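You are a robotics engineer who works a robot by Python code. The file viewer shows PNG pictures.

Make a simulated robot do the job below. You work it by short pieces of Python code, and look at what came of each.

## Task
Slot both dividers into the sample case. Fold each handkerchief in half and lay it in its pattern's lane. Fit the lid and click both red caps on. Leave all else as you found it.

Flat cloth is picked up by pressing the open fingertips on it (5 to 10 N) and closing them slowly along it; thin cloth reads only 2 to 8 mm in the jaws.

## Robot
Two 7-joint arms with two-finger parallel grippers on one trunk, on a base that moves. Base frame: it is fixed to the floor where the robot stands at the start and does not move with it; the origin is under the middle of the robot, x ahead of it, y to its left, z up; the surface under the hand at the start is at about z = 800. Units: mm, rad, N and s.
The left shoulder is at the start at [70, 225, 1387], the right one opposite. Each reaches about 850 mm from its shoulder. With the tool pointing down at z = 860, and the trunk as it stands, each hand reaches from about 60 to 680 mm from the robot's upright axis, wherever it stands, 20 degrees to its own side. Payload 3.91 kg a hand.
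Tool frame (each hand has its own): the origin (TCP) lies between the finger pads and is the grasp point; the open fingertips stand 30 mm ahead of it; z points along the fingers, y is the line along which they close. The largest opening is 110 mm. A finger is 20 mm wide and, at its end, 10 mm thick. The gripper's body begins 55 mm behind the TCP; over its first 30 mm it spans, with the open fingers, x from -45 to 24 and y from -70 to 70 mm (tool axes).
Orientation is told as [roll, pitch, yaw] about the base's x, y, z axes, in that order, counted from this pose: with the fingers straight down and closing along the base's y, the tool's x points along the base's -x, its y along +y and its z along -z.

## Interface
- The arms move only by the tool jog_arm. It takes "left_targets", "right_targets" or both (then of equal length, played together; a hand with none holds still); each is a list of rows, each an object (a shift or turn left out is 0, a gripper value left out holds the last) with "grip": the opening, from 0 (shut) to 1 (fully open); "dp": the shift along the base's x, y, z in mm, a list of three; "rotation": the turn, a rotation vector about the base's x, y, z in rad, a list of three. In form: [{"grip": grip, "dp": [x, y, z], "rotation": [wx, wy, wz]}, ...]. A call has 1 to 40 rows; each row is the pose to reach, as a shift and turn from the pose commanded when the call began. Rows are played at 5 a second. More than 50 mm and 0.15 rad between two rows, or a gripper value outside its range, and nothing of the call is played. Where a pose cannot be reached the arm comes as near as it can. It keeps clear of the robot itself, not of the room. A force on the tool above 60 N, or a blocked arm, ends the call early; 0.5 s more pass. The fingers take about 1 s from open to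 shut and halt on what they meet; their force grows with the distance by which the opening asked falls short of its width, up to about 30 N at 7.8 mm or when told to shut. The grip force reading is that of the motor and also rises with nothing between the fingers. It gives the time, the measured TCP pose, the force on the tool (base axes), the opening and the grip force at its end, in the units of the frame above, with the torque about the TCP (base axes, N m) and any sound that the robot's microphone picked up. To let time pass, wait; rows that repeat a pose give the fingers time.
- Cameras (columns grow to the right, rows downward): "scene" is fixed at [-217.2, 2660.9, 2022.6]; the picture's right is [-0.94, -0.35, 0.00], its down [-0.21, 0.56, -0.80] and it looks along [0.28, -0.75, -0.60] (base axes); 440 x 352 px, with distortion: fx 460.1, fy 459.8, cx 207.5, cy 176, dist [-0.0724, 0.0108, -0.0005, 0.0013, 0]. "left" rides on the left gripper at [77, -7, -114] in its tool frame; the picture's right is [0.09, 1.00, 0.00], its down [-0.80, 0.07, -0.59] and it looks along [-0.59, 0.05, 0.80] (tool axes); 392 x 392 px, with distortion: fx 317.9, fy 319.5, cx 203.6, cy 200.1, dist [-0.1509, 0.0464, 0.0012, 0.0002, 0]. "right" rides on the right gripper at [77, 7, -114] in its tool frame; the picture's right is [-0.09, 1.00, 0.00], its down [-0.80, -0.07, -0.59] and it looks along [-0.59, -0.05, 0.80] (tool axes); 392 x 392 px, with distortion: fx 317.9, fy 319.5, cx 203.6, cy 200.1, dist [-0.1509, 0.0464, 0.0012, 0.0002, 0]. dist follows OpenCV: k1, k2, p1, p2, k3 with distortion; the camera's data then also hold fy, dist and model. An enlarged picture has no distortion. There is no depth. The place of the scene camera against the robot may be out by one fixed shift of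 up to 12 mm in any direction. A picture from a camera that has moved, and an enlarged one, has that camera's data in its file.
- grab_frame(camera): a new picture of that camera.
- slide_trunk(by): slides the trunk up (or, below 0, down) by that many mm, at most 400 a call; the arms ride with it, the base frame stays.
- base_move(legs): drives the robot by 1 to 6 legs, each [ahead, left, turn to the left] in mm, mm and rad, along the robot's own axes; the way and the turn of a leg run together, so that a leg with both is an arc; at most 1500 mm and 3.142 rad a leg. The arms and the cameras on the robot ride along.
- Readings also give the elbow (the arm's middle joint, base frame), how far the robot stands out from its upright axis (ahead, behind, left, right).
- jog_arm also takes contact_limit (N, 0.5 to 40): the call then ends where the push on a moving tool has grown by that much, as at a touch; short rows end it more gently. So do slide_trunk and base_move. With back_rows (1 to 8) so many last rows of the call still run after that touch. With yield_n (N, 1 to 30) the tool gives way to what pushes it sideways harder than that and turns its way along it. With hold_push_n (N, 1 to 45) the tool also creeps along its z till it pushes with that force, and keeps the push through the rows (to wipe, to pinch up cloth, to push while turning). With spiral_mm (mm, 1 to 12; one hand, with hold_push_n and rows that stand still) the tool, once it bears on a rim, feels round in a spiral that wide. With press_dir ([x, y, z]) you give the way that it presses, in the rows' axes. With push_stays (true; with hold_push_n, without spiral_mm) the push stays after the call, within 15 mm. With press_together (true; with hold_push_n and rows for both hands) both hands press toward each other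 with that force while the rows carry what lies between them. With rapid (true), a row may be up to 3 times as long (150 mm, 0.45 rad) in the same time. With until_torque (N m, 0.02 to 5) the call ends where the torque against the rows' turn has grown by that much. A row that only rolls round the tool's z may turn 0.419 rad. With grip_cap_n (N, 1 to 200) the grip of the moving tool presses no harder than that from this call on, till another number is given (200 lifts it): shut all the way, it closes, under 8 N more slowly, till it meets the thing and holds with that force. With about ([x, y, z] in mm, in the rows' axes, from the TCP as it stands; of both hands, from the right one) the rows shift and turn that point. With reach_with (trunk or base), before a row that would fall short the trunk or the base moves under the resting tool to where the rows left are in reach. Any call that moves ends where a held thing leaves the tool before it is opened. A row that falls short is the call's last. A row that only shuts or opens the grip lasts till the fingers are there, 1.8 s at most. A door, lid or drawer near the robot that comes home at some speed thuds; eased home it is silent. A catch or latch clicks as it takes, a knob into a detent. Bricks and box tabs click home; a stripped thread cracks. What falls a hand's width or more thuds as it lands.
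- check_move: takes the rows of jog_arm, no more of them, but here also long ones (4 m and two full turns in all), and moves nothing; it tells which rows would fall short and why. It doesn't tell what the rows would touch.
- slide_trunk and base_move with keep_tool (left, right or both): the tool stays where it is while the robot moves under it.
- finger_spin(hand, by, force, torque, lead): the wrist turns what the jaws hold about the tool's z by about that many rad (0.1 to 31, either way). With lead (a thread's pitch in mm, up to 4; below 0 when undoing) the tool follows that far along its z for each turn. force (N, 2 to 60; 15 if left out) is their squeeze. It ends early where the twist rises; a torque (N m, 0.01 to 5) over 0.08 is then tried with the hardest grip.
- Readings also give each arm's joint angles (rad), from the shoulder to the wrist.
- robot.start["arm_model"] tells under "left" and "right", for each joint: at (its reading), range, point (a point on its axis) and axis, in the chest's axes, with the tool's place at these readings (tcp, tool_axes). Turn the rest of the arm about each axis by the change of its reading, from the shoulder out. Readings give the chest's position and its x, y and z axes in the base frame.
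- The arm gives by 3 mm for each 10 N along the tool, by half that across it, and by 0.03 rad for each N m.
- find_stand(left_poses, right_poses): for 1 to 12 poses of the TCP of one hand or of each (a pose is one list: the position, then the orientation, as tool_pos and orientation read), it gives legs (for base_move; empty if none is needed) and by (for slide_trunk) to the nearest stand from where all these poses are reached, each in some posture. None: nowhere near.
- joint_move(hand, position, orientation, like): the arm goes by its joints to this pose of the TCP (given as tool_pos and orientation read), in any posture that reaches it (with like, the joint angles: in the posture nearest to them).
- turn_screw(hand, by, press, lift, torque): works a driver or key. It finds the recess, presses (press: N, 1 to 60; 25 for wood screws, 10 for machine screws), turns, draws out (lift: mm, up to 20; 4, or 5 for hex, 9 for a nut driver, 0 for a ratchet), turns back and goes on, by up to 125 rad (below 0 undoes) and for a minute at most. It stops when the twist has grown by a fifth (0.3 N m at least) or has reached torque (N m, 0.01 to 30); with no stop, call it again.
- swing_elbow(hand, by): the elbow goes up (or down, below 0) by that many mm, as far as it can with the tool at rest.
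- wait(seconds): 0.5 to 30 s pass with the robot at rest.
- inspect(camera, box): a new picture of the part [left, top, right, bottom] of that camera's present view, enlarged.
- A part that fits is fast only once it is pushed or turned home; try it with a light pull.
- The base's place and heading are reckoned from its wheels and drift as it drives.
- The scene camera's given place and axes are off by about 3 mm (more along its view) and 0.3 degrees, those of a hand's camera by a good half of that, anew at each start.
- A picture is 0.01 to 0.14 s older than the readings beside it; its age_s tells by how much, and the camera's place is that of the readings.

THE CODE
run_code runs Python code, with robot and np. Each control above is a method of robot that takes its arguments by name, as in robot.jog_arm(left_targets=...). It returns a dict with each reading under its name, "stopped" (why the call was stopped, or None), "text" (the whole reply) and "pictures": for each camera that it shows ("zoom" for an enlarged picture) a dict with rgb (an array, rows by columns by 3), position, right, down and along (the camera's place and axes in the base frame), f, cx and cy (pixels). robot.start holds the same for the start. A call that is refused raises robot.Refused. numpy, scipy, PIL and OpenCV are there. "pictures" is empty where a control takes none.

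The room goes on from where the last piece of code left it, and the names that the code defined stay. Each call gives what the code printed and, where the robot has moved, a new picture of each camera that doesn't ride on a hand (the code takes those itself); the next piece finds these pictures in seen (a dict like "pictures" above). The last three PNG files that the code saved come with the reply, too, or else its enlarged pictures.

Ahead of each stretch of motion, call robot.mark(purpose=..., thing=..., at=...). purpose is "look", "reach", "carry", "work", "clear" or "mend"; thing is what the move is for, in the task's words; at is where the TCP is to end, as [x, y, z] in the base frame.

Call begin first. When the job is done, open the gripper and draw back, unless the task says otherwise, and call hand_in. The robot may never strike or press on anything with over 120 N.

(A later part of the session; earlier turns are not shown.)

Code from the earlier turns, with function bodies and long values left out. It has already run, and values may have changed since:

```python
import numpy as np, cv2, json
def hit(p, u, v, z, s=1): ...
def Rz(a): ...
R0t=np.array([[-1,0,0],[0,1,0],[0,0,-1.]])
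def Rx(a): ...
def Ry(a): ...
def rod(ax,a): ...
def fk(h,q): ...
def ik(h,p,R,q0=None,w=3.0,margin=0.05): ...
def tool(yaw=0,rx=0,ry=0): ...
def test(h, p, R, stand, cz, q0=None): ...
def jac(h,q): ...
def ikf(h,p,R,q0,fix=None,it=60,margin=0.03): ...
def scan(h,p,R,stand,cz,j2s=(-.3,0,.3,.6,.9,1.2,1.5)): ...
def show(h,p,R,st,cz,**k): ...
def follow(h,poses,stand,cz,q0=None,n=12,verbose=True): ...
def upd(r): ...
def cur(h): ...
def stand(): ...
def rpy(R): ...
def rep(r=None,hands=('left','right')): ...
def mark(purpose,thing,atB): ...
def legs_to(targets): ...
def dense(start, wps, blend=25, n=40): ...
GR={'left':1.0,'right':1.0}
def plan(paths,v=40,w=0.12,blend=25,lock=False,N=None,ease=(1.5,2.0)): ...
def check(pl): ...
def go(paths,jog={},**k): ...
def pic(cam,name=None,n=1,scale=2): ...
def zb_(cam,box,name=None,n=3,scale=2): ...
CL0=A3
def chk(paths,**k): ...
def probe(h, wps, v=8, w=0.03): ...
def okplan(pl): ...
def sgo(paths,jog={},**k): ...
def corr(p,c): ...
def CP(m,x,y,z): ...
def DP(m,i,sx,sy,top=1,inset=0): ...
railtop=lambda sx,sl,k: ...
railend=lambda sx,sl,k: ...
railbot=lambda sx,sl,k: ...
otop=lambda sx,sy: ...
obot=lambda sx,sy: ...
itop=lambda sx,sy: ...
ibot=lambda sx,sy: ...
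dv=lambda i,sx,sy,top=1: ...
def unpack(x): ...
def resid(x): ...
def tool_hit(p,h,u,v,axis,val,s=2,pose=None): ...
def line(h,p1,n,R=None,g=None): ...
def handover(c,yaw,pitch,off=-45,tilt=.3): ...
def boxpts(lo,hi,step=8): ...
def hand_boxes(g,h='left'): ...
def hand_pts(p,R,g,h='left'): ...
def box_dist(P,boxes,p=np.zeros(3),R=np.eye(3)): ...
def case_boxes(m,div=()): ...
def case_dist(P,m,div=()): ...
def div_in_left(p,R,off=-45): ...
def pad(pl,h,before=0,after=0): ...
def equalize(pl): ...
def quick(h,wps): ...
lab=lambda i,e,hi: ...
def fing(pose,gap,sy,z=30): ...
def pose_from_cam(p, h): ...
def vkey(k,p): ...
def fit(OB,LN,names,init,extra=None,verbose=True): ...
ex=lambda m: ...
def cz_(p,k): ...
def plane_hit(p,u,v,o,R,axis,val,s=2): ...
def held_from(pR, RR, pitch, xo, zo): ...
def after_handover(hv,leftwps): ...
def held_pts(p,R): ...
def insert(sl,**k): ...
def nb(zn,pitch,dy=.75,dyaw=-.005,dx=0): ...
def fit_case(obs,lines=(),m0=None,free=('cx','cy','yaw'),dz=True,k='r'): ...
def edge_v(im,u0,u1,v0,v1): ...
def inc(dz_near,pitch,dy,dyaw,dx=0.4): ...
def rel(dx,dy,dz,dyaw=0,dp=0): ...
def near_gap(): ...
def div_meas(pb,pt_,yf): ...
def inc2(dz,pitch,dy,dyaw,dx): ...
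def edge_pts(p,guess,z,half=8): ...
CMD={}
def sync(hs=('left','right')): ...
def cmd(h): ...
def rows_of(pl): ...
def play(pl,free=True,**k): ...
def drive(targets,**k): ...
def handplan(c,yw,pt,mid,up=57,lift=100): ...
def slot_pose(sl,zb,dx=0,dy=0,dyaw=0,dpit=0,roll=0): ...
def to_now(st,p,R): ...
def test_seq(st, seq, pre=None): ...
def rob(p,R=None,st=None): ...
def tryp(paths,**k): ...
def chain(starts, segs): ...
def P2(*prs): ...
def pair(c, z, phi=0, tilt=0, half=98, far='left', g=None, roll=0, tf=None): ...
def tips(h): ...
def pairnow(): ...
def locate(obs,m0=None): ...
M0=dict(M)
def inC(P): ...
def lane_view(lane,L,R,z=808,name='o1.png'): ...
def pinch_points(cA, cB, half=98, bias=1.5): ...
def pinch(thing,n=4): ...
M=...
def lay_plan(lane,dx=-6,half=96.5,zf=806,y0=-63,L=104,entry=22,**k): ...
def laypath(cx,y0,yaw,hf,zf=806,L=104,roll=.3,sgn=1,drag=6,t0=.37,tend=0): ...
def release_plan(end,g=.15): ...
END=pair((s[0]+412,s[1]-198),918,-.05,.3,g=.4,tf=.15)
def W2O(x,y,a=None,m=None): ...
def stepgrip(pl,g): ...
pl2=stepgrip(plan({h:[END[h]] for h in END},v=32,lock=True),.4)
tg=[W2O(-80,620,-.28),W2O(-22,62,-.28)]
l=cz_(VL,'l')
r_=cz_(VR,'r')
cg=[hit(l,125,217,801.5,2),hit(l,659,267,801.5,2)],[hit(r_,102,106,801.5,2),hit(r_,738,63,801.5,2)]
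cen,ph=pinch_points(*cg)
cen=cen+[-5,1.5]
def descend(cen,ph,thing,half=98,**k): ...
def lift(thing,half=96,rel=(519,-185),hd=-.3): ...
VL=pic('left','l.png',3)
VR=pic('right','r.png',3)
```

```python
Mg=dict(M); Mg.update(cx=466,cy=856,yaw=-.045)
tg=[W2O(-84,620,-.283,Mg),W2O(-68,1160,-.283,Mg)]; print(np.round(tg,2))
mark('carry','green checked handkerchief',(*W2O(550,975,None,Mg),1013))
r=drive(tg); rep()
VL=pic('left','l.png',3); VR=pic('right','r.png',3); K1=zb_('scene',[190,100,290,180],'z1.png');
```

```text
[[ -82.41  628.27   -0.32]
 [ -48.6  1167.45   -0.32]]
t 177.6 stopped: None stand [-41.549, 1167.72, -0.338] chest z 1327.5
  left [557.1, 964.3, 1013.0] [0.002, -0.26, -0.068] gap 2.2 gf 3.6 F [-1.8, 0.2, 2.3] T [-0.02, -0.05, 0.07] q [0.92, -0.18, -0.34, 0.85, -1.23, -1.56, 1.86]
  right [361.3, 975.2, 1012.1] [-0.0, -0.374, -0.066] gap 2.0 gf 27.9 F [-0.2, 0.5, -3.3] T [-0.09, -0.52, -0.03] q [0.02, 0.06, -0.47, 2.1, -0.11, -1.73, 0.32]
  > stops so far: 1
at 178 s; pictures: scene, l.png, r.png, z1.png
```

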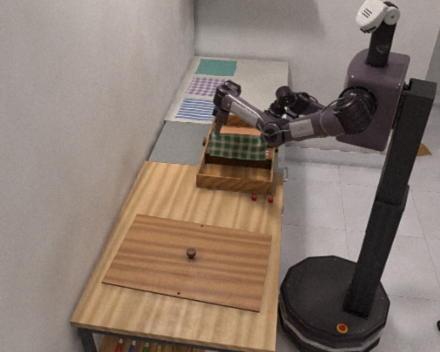

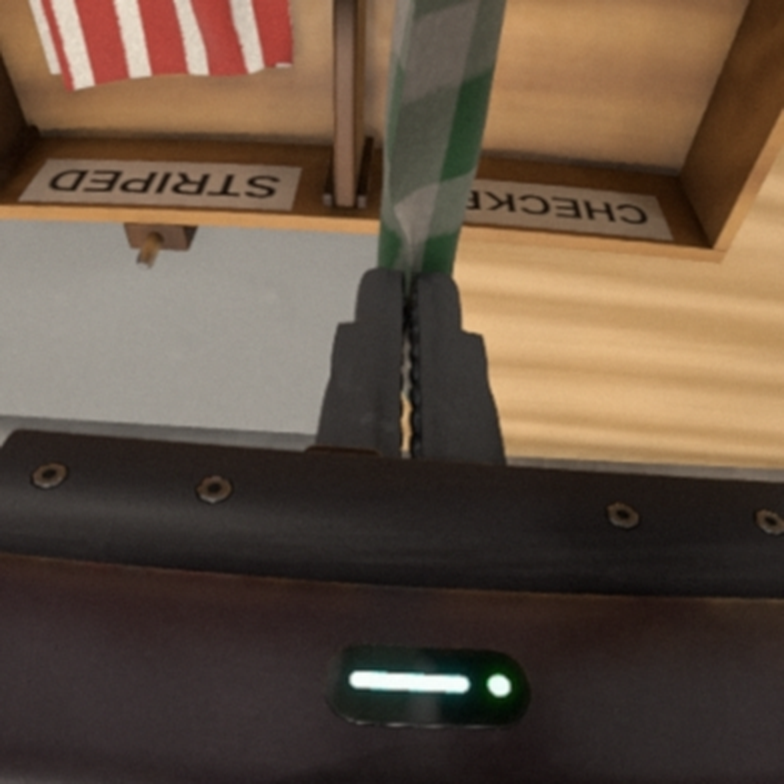

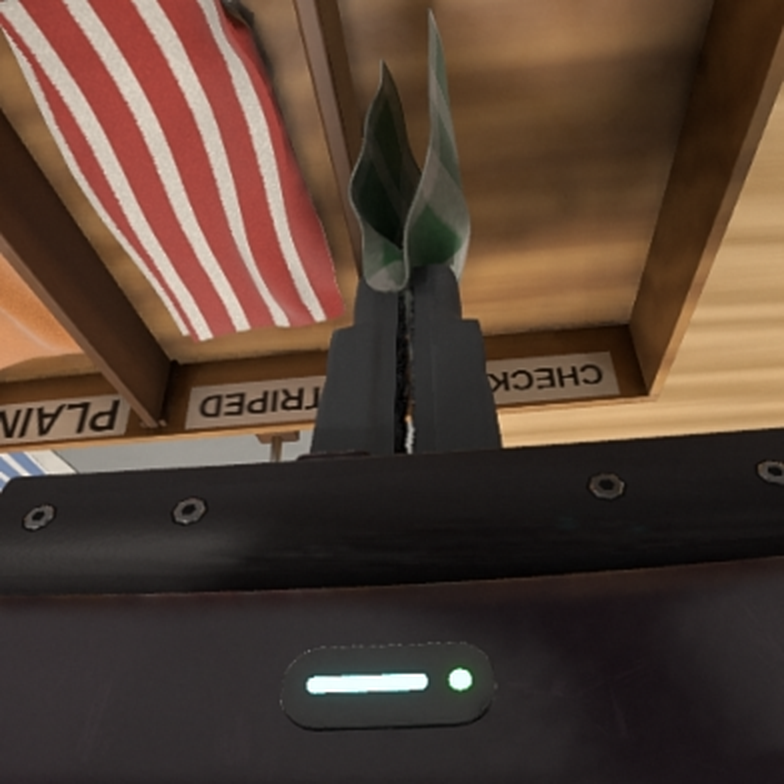

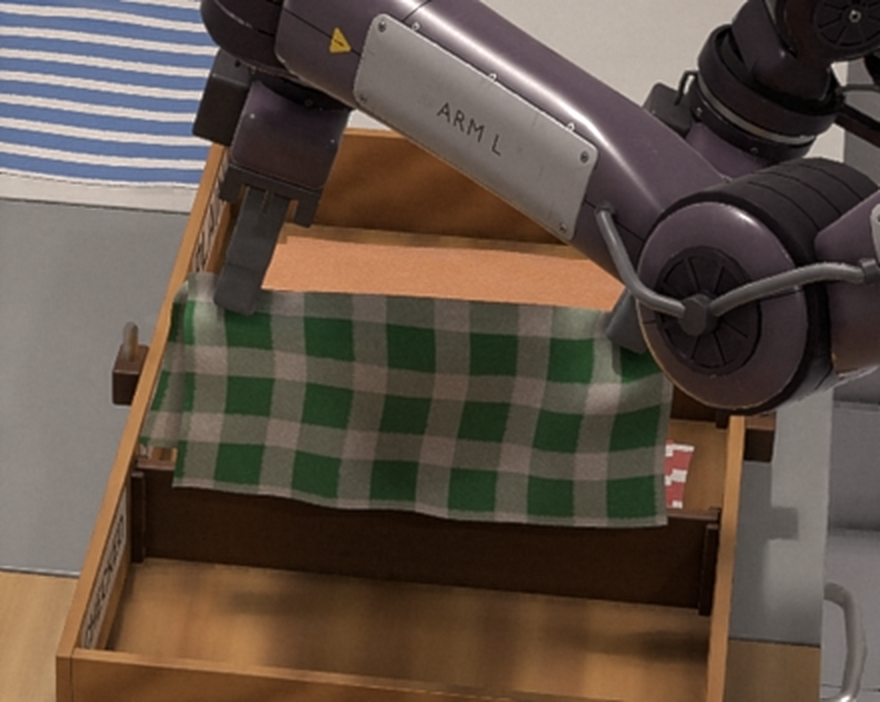

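```python
M=locate([('l',VL,49,159,lab(0,-1,0)),('l',VL,18,201,lab(0,-1,1)),('l',VL,302,167,lab(0,1,0)),('l',VL,292,210,lab(0,1,1)),('l',VL,655,196,lab(1,1,0)),('l',VL,673,240,lab(1,1,1)),('l',VL,681,175,ibot(1,1)),('l',VL,712,247,itop(1,1)),('l',VL,720,260,otop(1,1)),
('r',VR,191,388,lab(0,-1,0)),('r',VR,184,428,lab(0,-1,1)),('r',VR,610,352,lab(1,1,0)),('r',VR,620,394,lab(1,1,1)),('r',VR,630,324,ibot(1,1)),('r',VR,649,395,itop(1,1))],Mg)
print(inC(tips('left')),inC(tips('right')),inC([*stand()[:2],800]),stand()[2]-M['yaw'])
pl=lay_plan(1,dx=-7,half=96,tend=.1)
```

```text
case 461.4 851.0 -0.0437 res px [-4  1 -4  0 -2  0 -4  0  1  0  1  0 -2  0  3  2  3  4  2 -1  1  1  0 -1  1  0  0 -1  1  1]
[ 98.4  117.2  184.01] [-94.38 119.42 184.17] [-516.26  294.42    0.  ] -0.29389793219850857
True 17
[115. 109.  96.  80.  68.  54.  44.  39.  40.  47.  53.  45.  35.  24.  14.   6.   4.]
[114. 108.  94.  79.  67.  53.  43.  38.  40.  39.  37.  35.  33.  23.  13.   5.   3.]
[[ -96. -101. -103. -103. -103. -103. -103. -103. -103. -103. -103. -103. -103. -103. -103. -103. -103.]
 [ 123.  133.  137.  130.  118.  111.  120.  131.  141.  152.  163.  174.  185.  196.  207.  216.  219.]
 [ 181.  173.  158.  144.  134.  121.  108.   97.   86.   76.   65.   55.   45.   34.   24.   16.   14.]]
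at 178 s; pictures: scene
```

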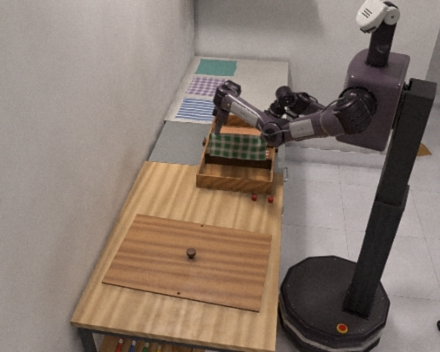

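```python
mark('carry','green checked handkerchief',pl['left'][-1][0]); play(pl); rep()
VL=pic('left','l.png',3); VR=pic('right','r.png',3)
```

```text
track left [-0.1  0.4 -0.3] [ 2. -0.  1.]
   track right [ 0.3 -1.2  0.3] [ 1. -1. -0.]
t 182.1 stopped: None stand [-41.529, 1167.818, -0.338] chest z 1327.9
  left [560.1, 1074.9, 842.4] [-0.298, 0.0, -0.043] gap 2.3 gf 4.2 F [1.5, -0.5, 3.3] T [0.14, 0.2, -0.04] q [0.69, 0.11, -0.27, 0.76, -1.09, -0.98, 1.5]
  right [365.7, 1081.8, 842.8] [-0.3, -0.096, -0.015] gap 2.0 gf 28.2 F [0.9, 0.8, -2.2] T [-0.22, 0.02, -0.02] q [0.34, -0.0, -1.05, 1.38, 0.0, -1.68, 0.7]
  > left joints allow a turn about the tool's z of: [5.934, -2.443]
  > right joints allow a turn about the tool's z of: [2.269, -0.524]
  > stops so far: 1
at 182 s; pictures: scene, l.png, r.png
```

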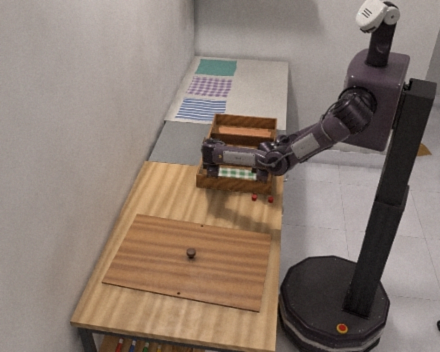

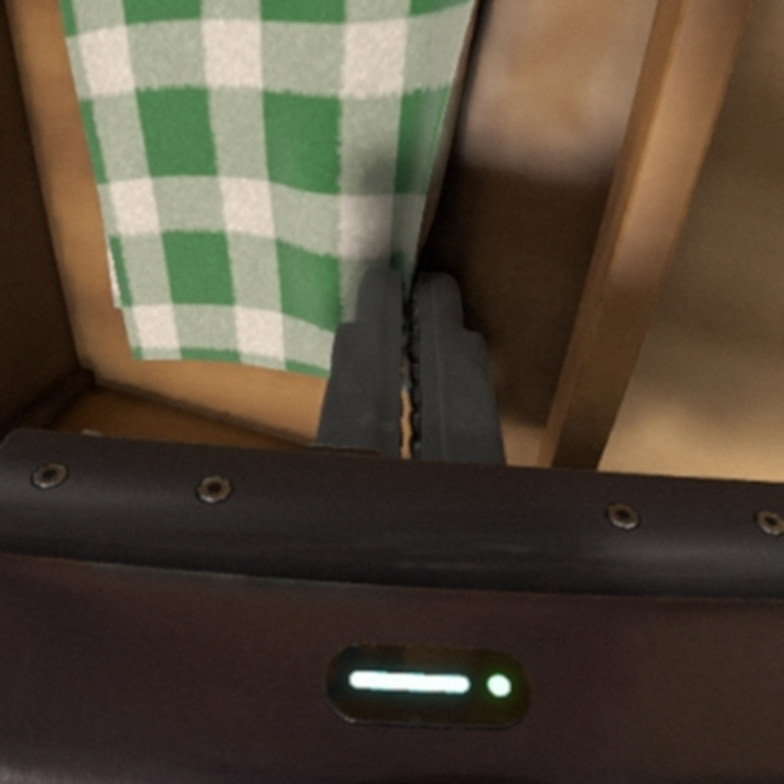

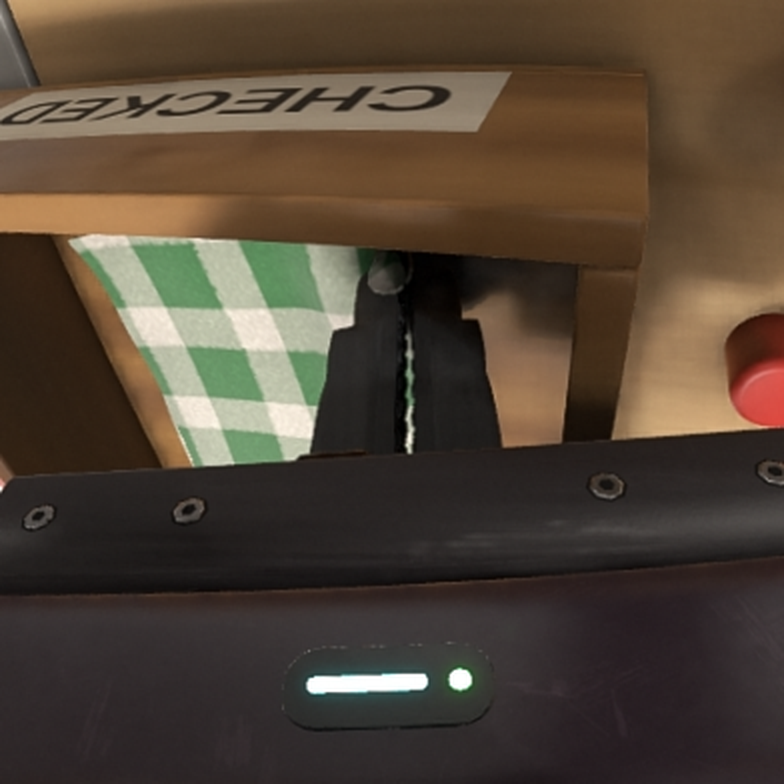

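```python
def release_plan(end,g=.15,mid=True):
    w={}
    for h in ('left','right'):
        p,R=CMD[h]; z=R[:,2]; t=p+30*z; yaw=M['yaw']; tl=.3*(.6 if h=='left' else 1); sg=np.sign(rpy(R)[0]); t0=max(0,-rpy(R)[1]); ro=abs(rpy(R)[0])
        R1=Rz(yaw)@Rx(sg*ro*.93)@Ry(-max(t0,tl*.3))@R0t; R2=Rz(yaw)@Rx(sg*ro*.66)@Ry(-max(t0,tl*.65))@R0t; R3=Rz(yaw)@Rx(sg*.1)@Ry(-tl)@R0t
        w[h]=[(t-30*z-30*R1[:,2],R1,g),(t-62*z+[0,sg*3,0]-30*R2[:,2],R2,g)]+([(np.array([t[0],t[1]+sg*15,918])-30*R3[:,2],R3,g)] if mid else [])+[end[h][:2]+(g,)]
    G0=dict(GR); GR.update(left=g,right=g); pl=plan(w,v=26,w=.09,lock=True,blend=20); GR.update(G0)
    k=next(i for i in range(len(pl['left'])) if min((pl[h][i][0]+30*pl[h][i][1][:,2])[2] for h in pl)>880)
    for h in pl: pl[h]=[CMD[h]+(g,)]+[(x[0],x[1],g if i<k else .4) for i,x in enumerate(pl[h])]
    print(okplan(pl),len(pl['left']))
    for h in pl: print(np.round([case_dist(hand_pts(*x,h),M,(-1,1)) for x in pl[h]]))
    return pl
s=stand(); A=Rz(M['yaw']+.012)
END=pair(s[:2]+(A@[496,-97,0])[:2],918,M['yaw']-.01,.28,g=.4,tf=.15)
pl=release_plan(END,mid=False); assert okplan(pl)
mark('clear','green checked handkerchief',END['left'][0]); play(pl); rep()
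VL=pic('left','l.png',3); VR=pic('right','r.png',3); lane_view(1,VL,VR)
```

```text
True 8
[ 1.  3.  4.  6.  6. 29. 47. 52.]
[ 1.  5.  5.  7.  5. 27. 45. 50.]
   track left [-0.1 -1.2 -0.6] [-4.  0.  2.]
   track right [-0.1  0.  -0.8] [ 0.  1. -2.]
t 189.8 stopped: None stand [-41.529, 1167.818, -0.338] chest z 1328.2
  left [544.4, 1048.9, 947.1] [-0.004, -0.15, -0.052] gap 44.3 gf 0.0 F [0.1, 0.3, 1.2] T [-0.1, -0.03, -0.06] q [0.7, -0.1, -0.13, 1.02, -1.37, -1.63, 1.82]
  right [344.9, 1060.9, 946.0] [-0.0, -0.279, -0.056] gap 44.0 gf 0.1 F [0.5, 0.8, -3.6] T [-0.2, -0.19, -0.06] q [0.08, 0.11, -0.78, 1.93, -0.01, -1.66, 0.53]
  > left joints allow a turn about the tool's z of: [4.887, -3.665]
  > right joints allow a turn about the tool's z of: [3.316, -0.349]
  > stops so far: 1
at 190 s; pictures: scene, l.png, r.png, o1.png
```

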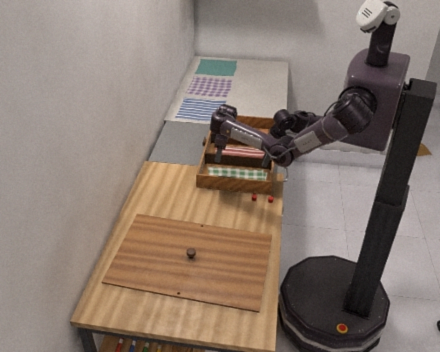

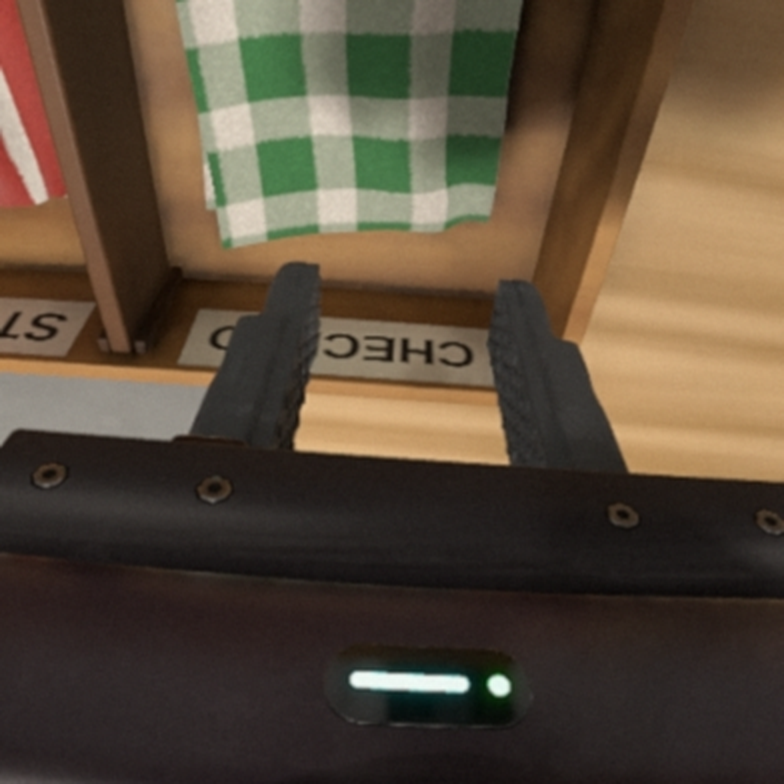

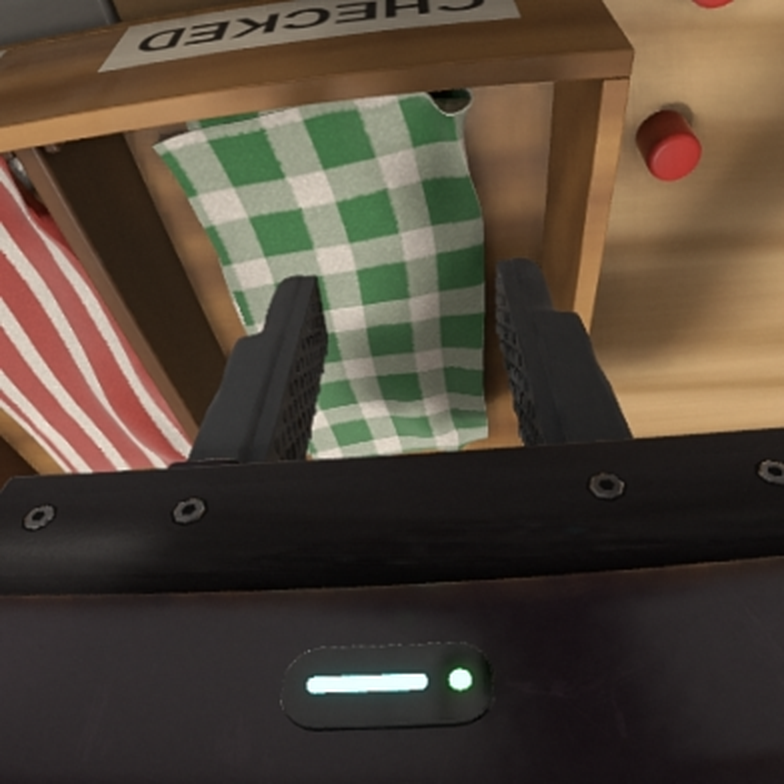

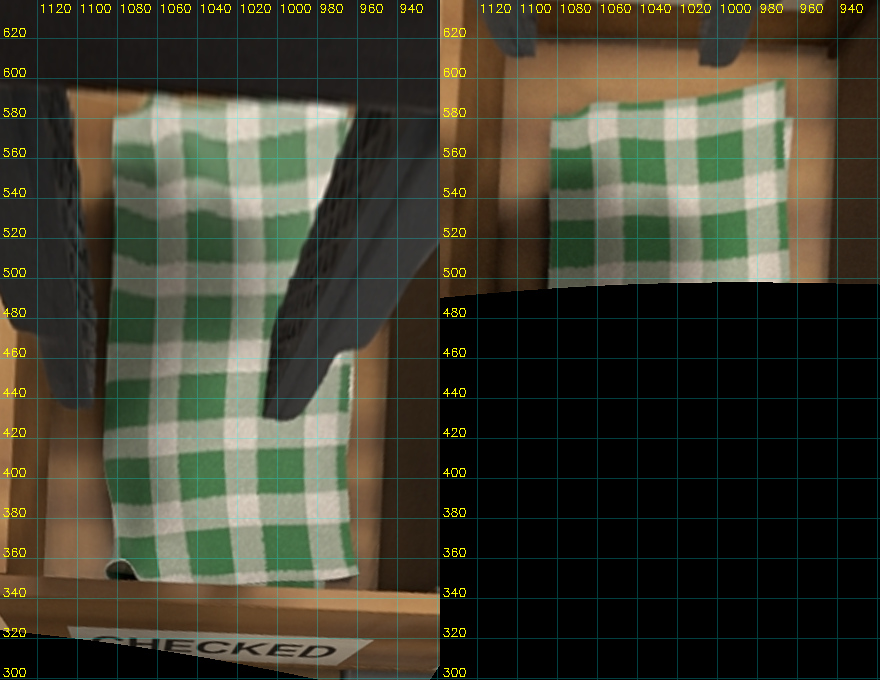

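```python
tg=[W2O(-95,430,-.29),W2O(183,243,-.29)]; print(np.round(tg,2))
mark('reach','purple checked handkerchief',(*W2O(800,148),831))
r=drive(tg); rep()
VL=pic('left','l.png',3); VR=pic('right','r.png',3)
```

```text
[[-103.78  433.03   -0.32]
 [ 168.15  237.32   -0.32]]
t 195.9 stopped: None stand [167.276, 231.56, -0.334] chest z 1328.2
  left [753.0, 113.1, 946.8] [-0.002, -0.148, -0.047] gap 44.3 gf 0.1 F [-0.5, 1.4, 0.5] T [-0.11, -0.13, 0.1] q [0.69, -0.1, -0.12, 1.02, -1.38, -1.64, 1.82]
  right [552.6, 124.5, 946.0] [0.002, -0.278, -0.052] gap 44.0 gf 0.0 F [0.7, 0.7, -3.2] T [-0.16, -0.2, 0.01] q [0.08, 0.12, -0.79, 1.94, -0.01, -1.66, 0.53]
  > stops so far: 1
at 196 s; pictures: scene, l.png, r.png
```

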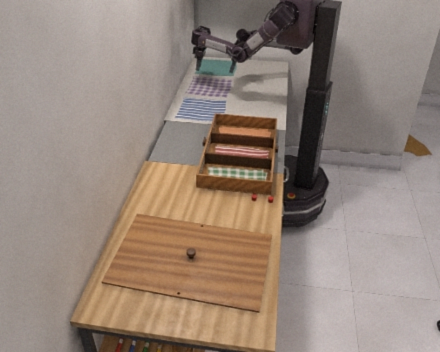

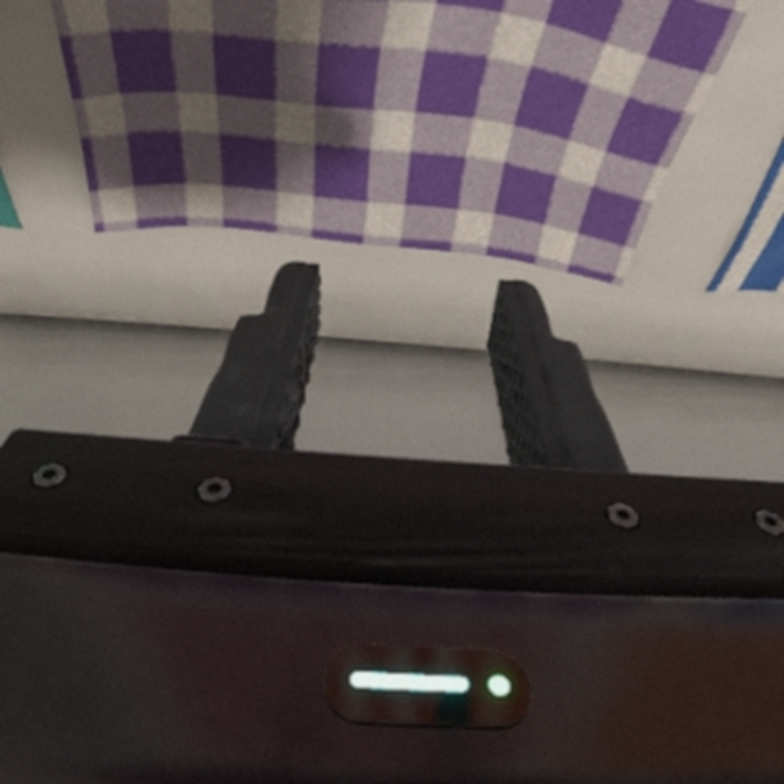

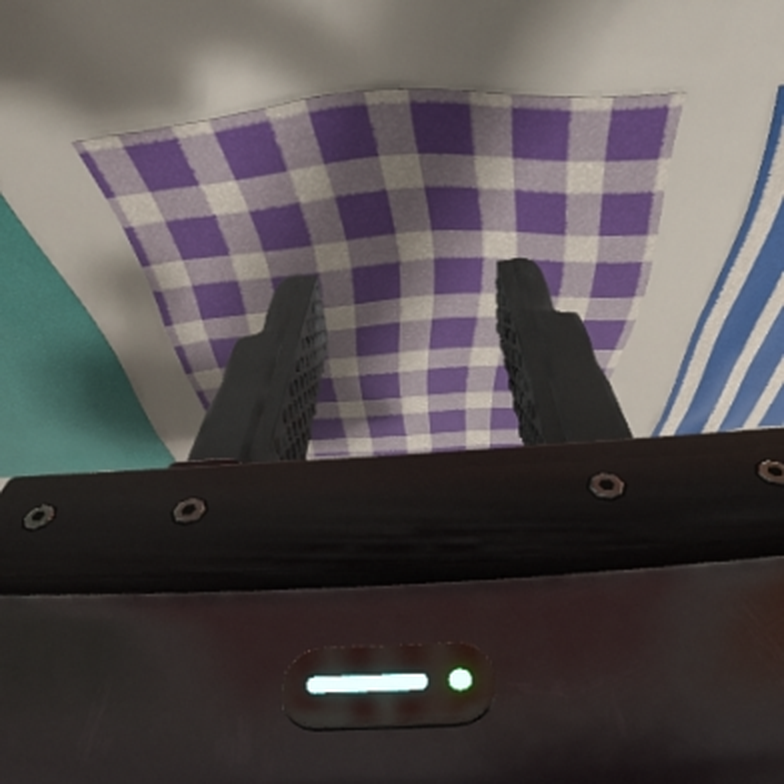

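```python
l=cz_(VL,'l'); r_=cz_(VR,'r')
cg=[hit(l,95,232,801.5,2),hit(l,622,284,801.5,2)],[hit(r_,73,143,801.5,2),hit(r_,686,93,801.5,2)]
cen,ph=pinch_points(*cg); cen=cen+[-5,1.5]; print(cen,ph,cen-stand()[:2])
CGP=cg
descend(cen,ph,'purple checked handkerchief')
pinch('purple checked handkerchief')
VL=pic('left','l.png',3); VR=pic('right','r.png',3); zb_('scene',[175,60,245,105],'z1.png');
```

```text
corners [[805.0, -30.0], [822.0, 216.0], [555.0, -12.0], [572.0, 235.0]] len 251 widths 246 248 angles -0.075 -0.068
[683.55 103.64] -0.0725853579015269 [ 516.28 -127.92]
   track left [-0.4  1.1  1.3] [-2. -5. -4.]
   track right [-1.   1.7  1.4] [ 2. -3.  3.]
t 198.3 stopped: None stand [165.522, 233.454, -0.33] chest z 1328.5
  left [780.9, 97.6, 831.3] [-0.002, -0.005, -0.077] gap 44.3 gf 0.1 F [-0.9, -1.0, 5.2] T [0.14, -0.26, 0.09] q [0.95, -0.12, -0.39, 0.27, -0.61, -1.13, 1.15]
  right [584.8, 112.5, 831.4] [0.002, -0.003, -0.07] gap 44.0 gf 0.1 F [-0.6, 0.2, 0.7] T [-0.2, -0.21, 0.2] q [0.16, -0.11, -0.58, 1.39, -0.04, -1.58, 0.38]
  > left joints allow a turn about the tool's z of: [4.189, -2.618]
  > right joints allow a turn about the tool's z of: [1.047, -5.934]
  > stops so far: 1
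t 201.0 stopped: None stand [165.522, 233.454, -0.33] chest z 1328.4
  left [780.7, 97.2, 831.3] [0.0, -0.003, -0.078] gap 1.8 gf 29.7 F [-0.7, -0.3, 7.1] T [-0.03, -0.1, 0.06] q [0.96, -0.13, -0.39, 0.26, -0.6, -1.12, 1.14]
  right [585.6, 112.6, 831.4] [0.002, -0.007, -0.068] gap 1.9 gf 28.6 F [2.0, -0.0, 7.8] T [-0.13, -0.13, 0.13] q [0.16, -0.11, -0.58, 1.39, -0.04, -1.57, 0.38]
  > left joints allow a turn about the tool's z of: [4.014, -2.793]
  > right joints allow a turn about the tool's z of: [0.873, -5.934]
  > stops so far: 1
at 201 s; pictures: scene, l.png, r.png, z1.png
```

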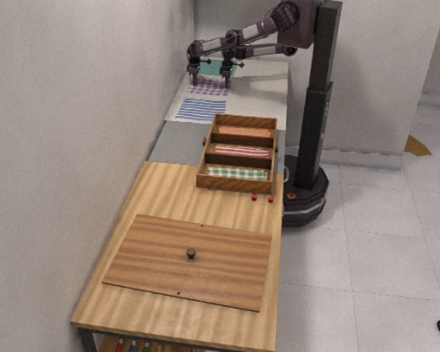

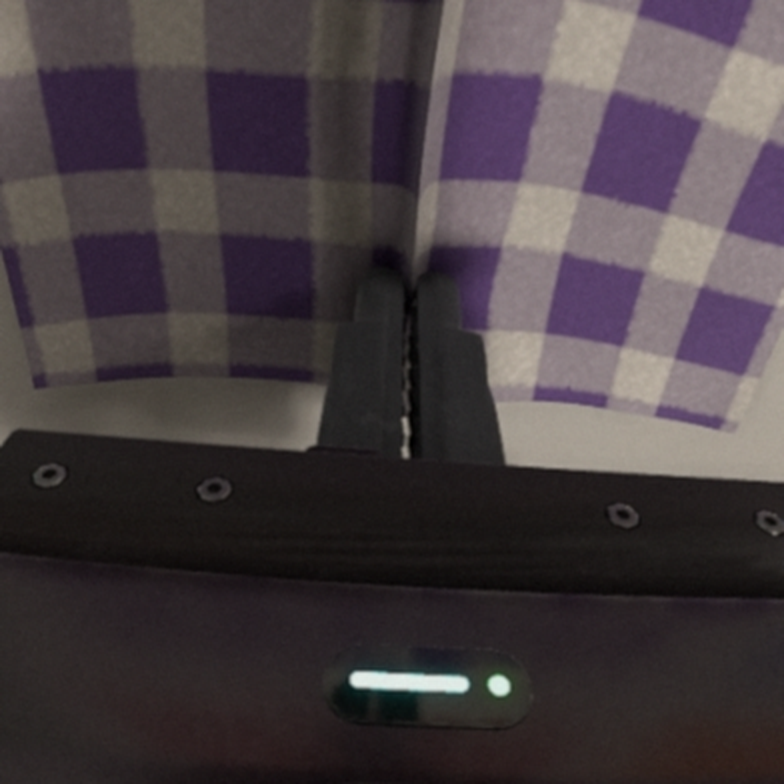

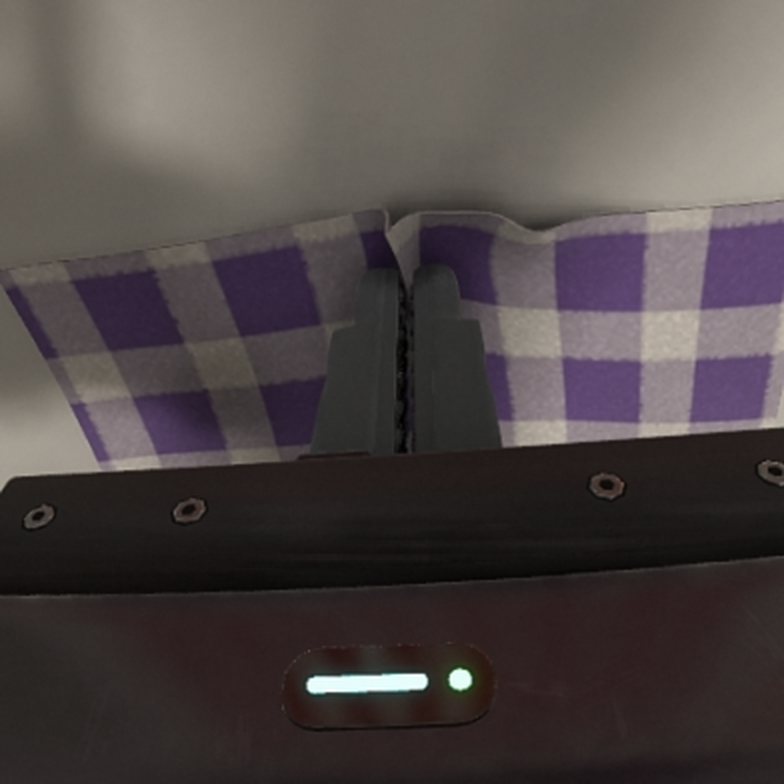

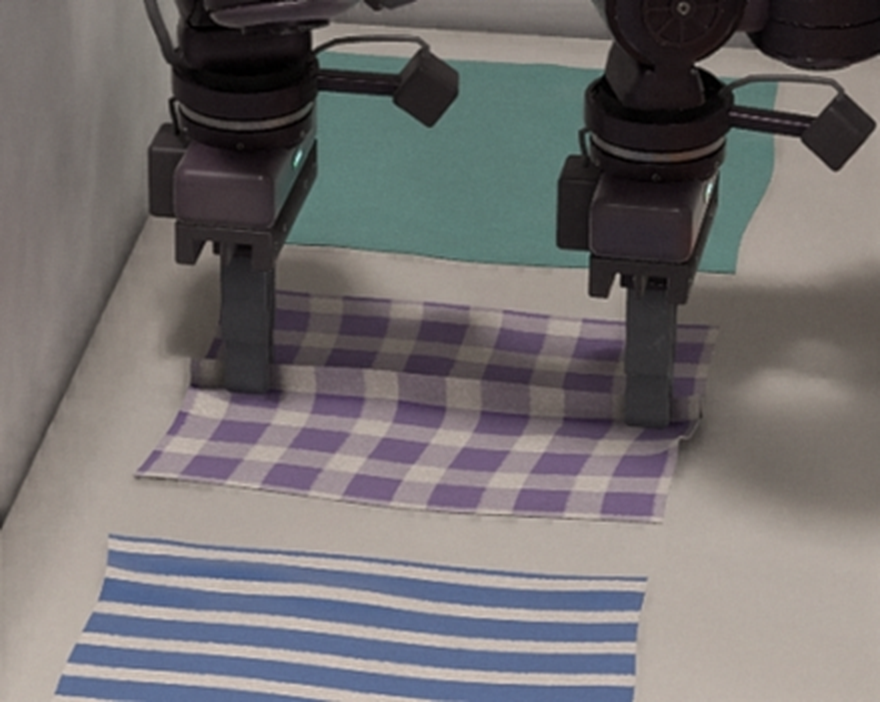

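```python
lift('purple checked handkerchief')
zb_('scene',[170,35,260,105],'z1.png')
def world_from(cen_odo,cen_w,dyaw):
    m=dict(M); q=Rz(dyaw)@[M0['cx']-cen_w[0],M0['cy']-cen_w[1],0]; m.update(cx=cen_odo[0]+q[0],cy=cen_odo[1]+q[1],yaw=M0['yaw']+dyaw); return m
sp=cz_(CL0,'s'); cw=[hit(sp,u,v,801.5,2) for u,v in ((158,259),(104,377),(421,279),(387,402))]; print(np.round(cw))
co=np.array(CGP[0]+CGP[1]); cw=np.array(cw)
def rigid(a,b):
    a=a[:,:2]; b=b[:,:2]; A=a-a.mean(0); B=b-b.mean(0); return np.arctan2((A[:,0]*B[:,1]-A[:,1]*B[:,0]).sum(),(A*B).sum())
dy=rigid(cw,co); print(dy,co.mean(0),cw.mean(0))
Mg=world_from(co.mean(0),cw.mean(0),dy); print(Mg['cx'],Mg['cy'],Mg['yaw'])
def O2W(p,m): d=m['yaw']-M0['yaw']; return (Rz(-d)@[p[0]-m['cx'],p[1]-m['cy'],0])[:2]+[M0['cx'],M0['cy']]
print('robot in world',O2W(stand(),Mg),stand()[2]-dy)
```

```text
track left [-0.7  1.6 -0.1] [0. 2. 1.]
   track right [-0.2 -0.8 -2.1] [ 2.  5. -5.]
t 204.9 stopped: None stand [165.522, 233.454, -0.33] chest z 1328.0
  left [766.1, 29.5, 1014.8] [0.0, -0.264, -0.059] gap 1.8 gf 30.3 F [-0.5, 0.5, 1.3] T [-0.28, -0.11, 0.09] q [0.85, -0.19, -0.31, 0.96, -1.02, -1.62, 1.64]
  right [571.6, 38.7, 1011.8] [0.002, -0.375, -0.066] gap 1.9 gf 28.0 F [0.5, 1.5, -3.5] T [-0.23, -0.26, -0.15] q [0.02, 0.04, -0.45, 2.09, -0.17, -1.72, 0.36]
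  > left joints allow a turn about the tool's z of: [6.283, -2.967]
  > right joints allow a turn about the tool's z of: [3.491, 0.0]
  > stops so far: 1
[[831.  15. 802.]
 [835. 262. 802.]
 [582.  22. 802.]
 [585. 273. 802.]]
-0.04599017433085443 [688.55 102.14 801.5 ] [708.28 142.96 801.5 ]
470.36621621231734 835.6785535796575 -0.05799017433085443
robot in world [179.76 250.09] -0.28360982566914555
at 205 s; pictures: scene, z1.png
```

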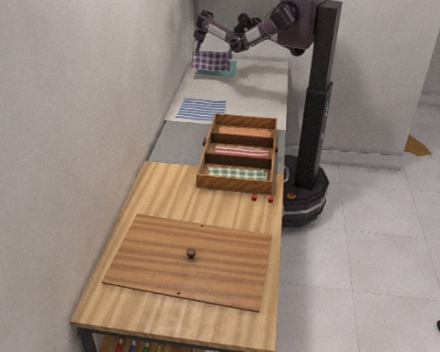

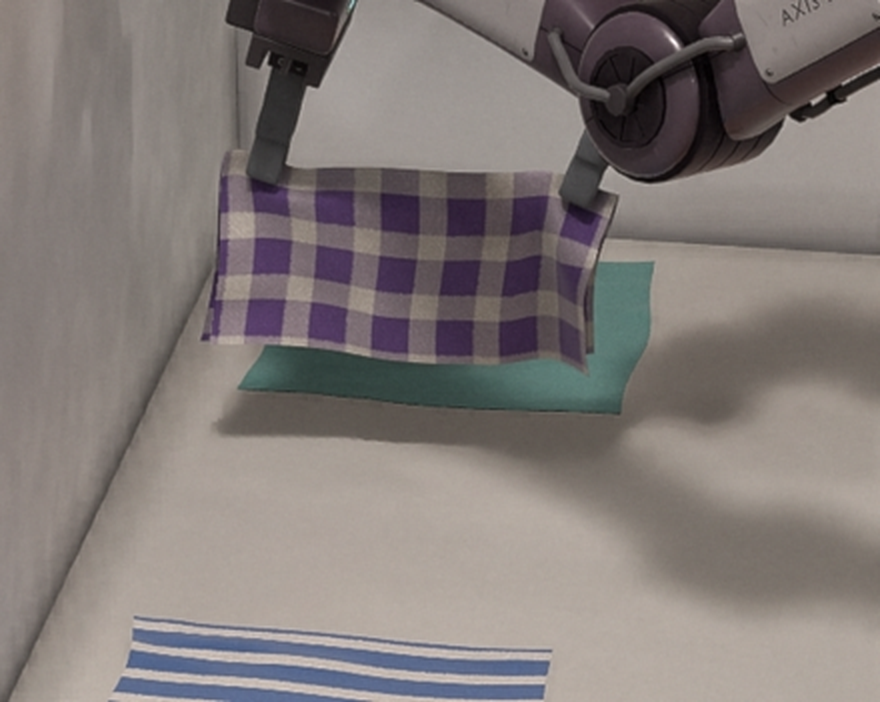

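```python
tg=[W2O(-90,430,-.284,Mg),W2O(-66,1166,-.284,Mg)]; print(np.round(tg,2))
mark('carry','purple checked handkerchief',(*W2O(550,981,None,Mg),1013))
r=drive(tg); rep()
VL=pic('left','l.png',3); VR=pic('right','r.png',3); K1=zb_('scene',[190,100,290,180],'z1.png');
```

```text
[[ -95.69  425.57   -0.33]
 [ -37.87 1159.69   -0.33]]
t 211.5 stopped: None stand [-21.178, 1185.774, -0.352] chest z 1328.0
  left [573.7, 970.9, 1014.6] [0.002, -0.264, -0.078] gap 1.8 gf 30.0 F [-0.4, 2.0, 1.3] T [-0.36, 0.0, -0.09] q [0.85, -0.19, -0.31, 0.95, -1.02, -1.62, 1.64]
  right [379.3, 983.7, 1011.9] [0.004, -0.375, -0.087] gap 1.9 gf 28.8 F [-0.9, 2.5, -3.1] T [-0.42, -0.36, -0.2] q [0.02, 0.04, -0.45, 2.09, -0.17, -1.73, 0.36]
  > stops so far: 1
at 214 s; pictures: scene, l.png, r.png, z1.png
```

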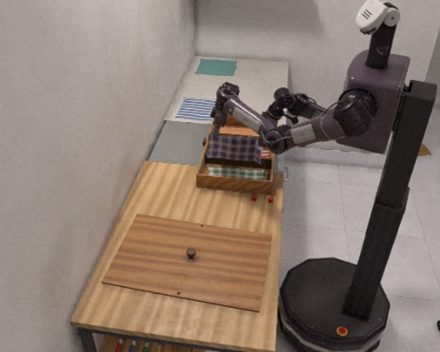

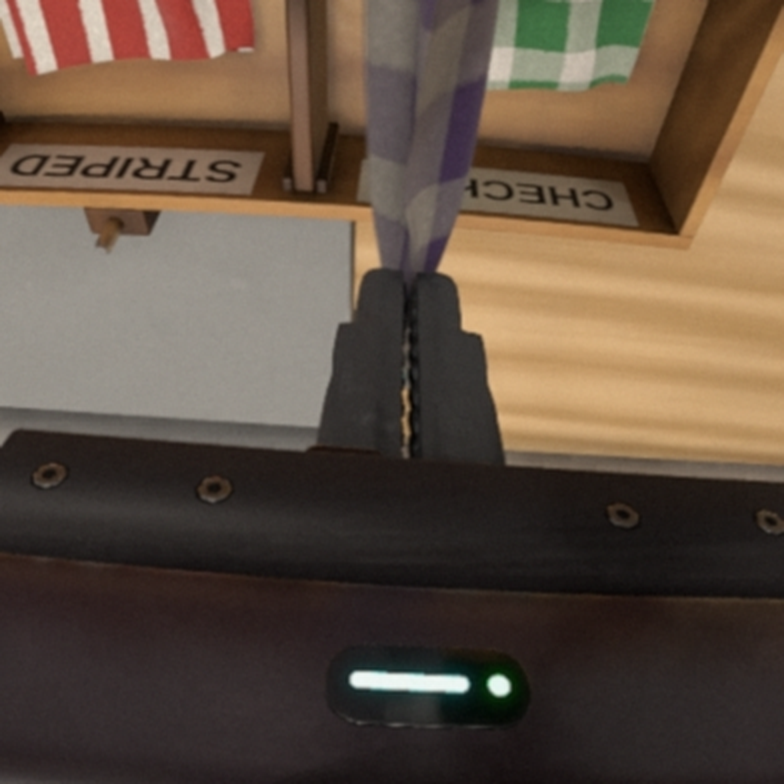

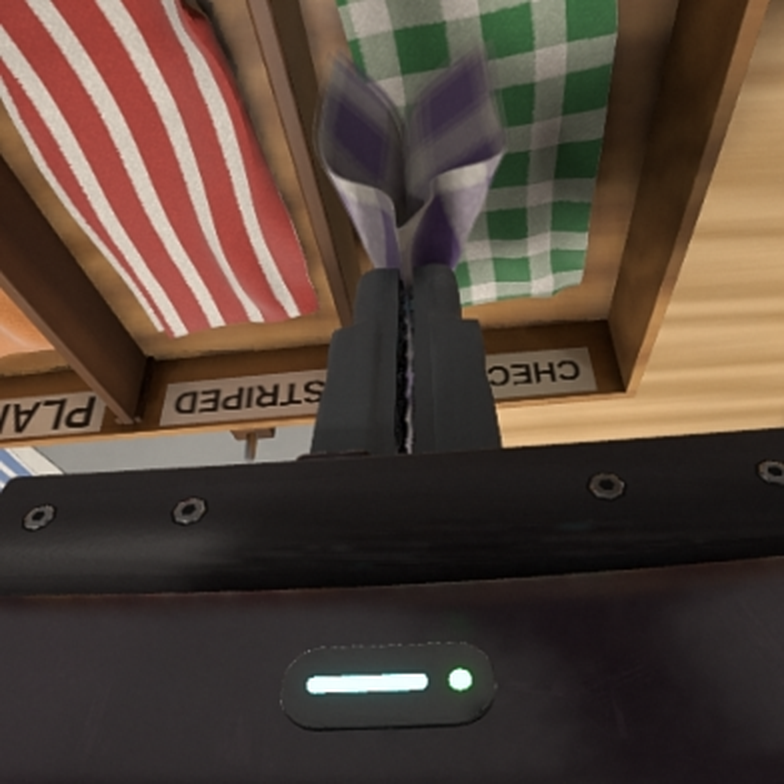

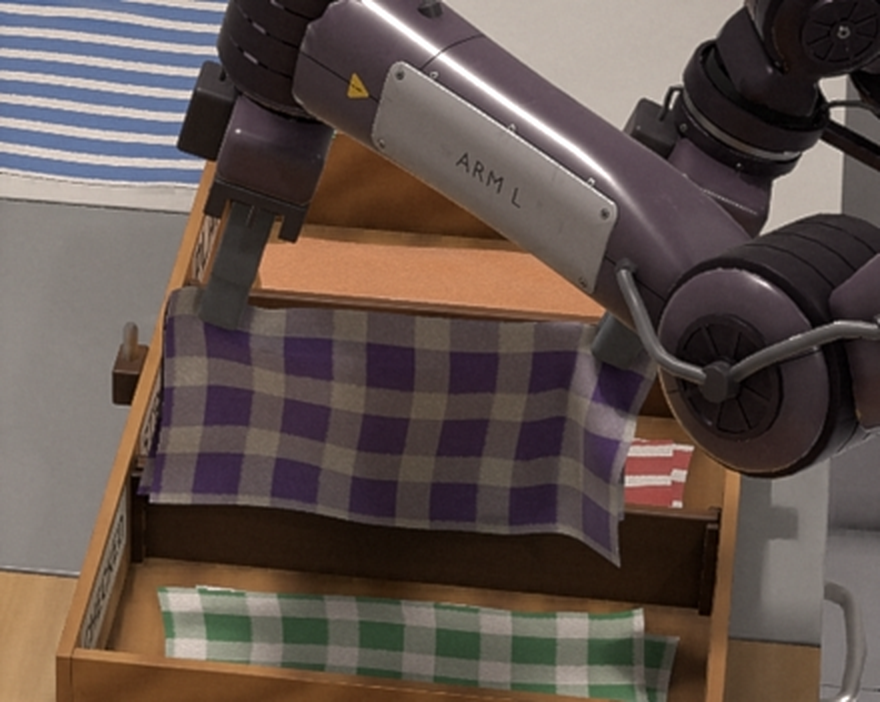

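```python
M=locate([('l',VL,12,144,lab(0,-1,0)),('l',VL,265,152,lab(0,1,0)),('l',VL,250,195,lab(0,1,1)),('l',VL,622,182,lab(1,1,0)),('l',VL,639,227,lab(1,1,1)),('l',VL,650,161,ibot(1,1)),('l',VL,680,235,itop(1,1)),('l',VL,688,247,otop(1,1)),
('r',VR,168,385,lab(0,-1,0)),('r',VR,159,425,lab(0,-1,1)),('r',VR,587,348,lab(1,1,0)),('r',VR,596,390,lab(1,1,1)),('r',VR,608,320,ibot(1,1)),('r',VR,626,392,itop(1,1))],Mg)
print(inC(tips('left')),inC(tips('right')),inC([*stand()[:2],800]),stand()[2]-M['yaw'])
VR2=pic('right','r.png',1); zb_('right',[130,0,290,160],'z2.png',n=1); zb_('scene',[240,115,290,165],'z1.png',n=1);
```

```text
case 470.0 843.2 -0.0632 res px [-4  1 -3  1 -3  0  1  0  0 -1 -1  1  0  0  2  4  0 -1  1  1  1 -1  2  0  0 -1  1  0]
[103.17 133.87 185.64] [-88.41 134.34 183.98] [-511.88  310.83    0.  ] -0.2884003196905794
at 214 s; pictures: r.png, z2.png, z1.png
```

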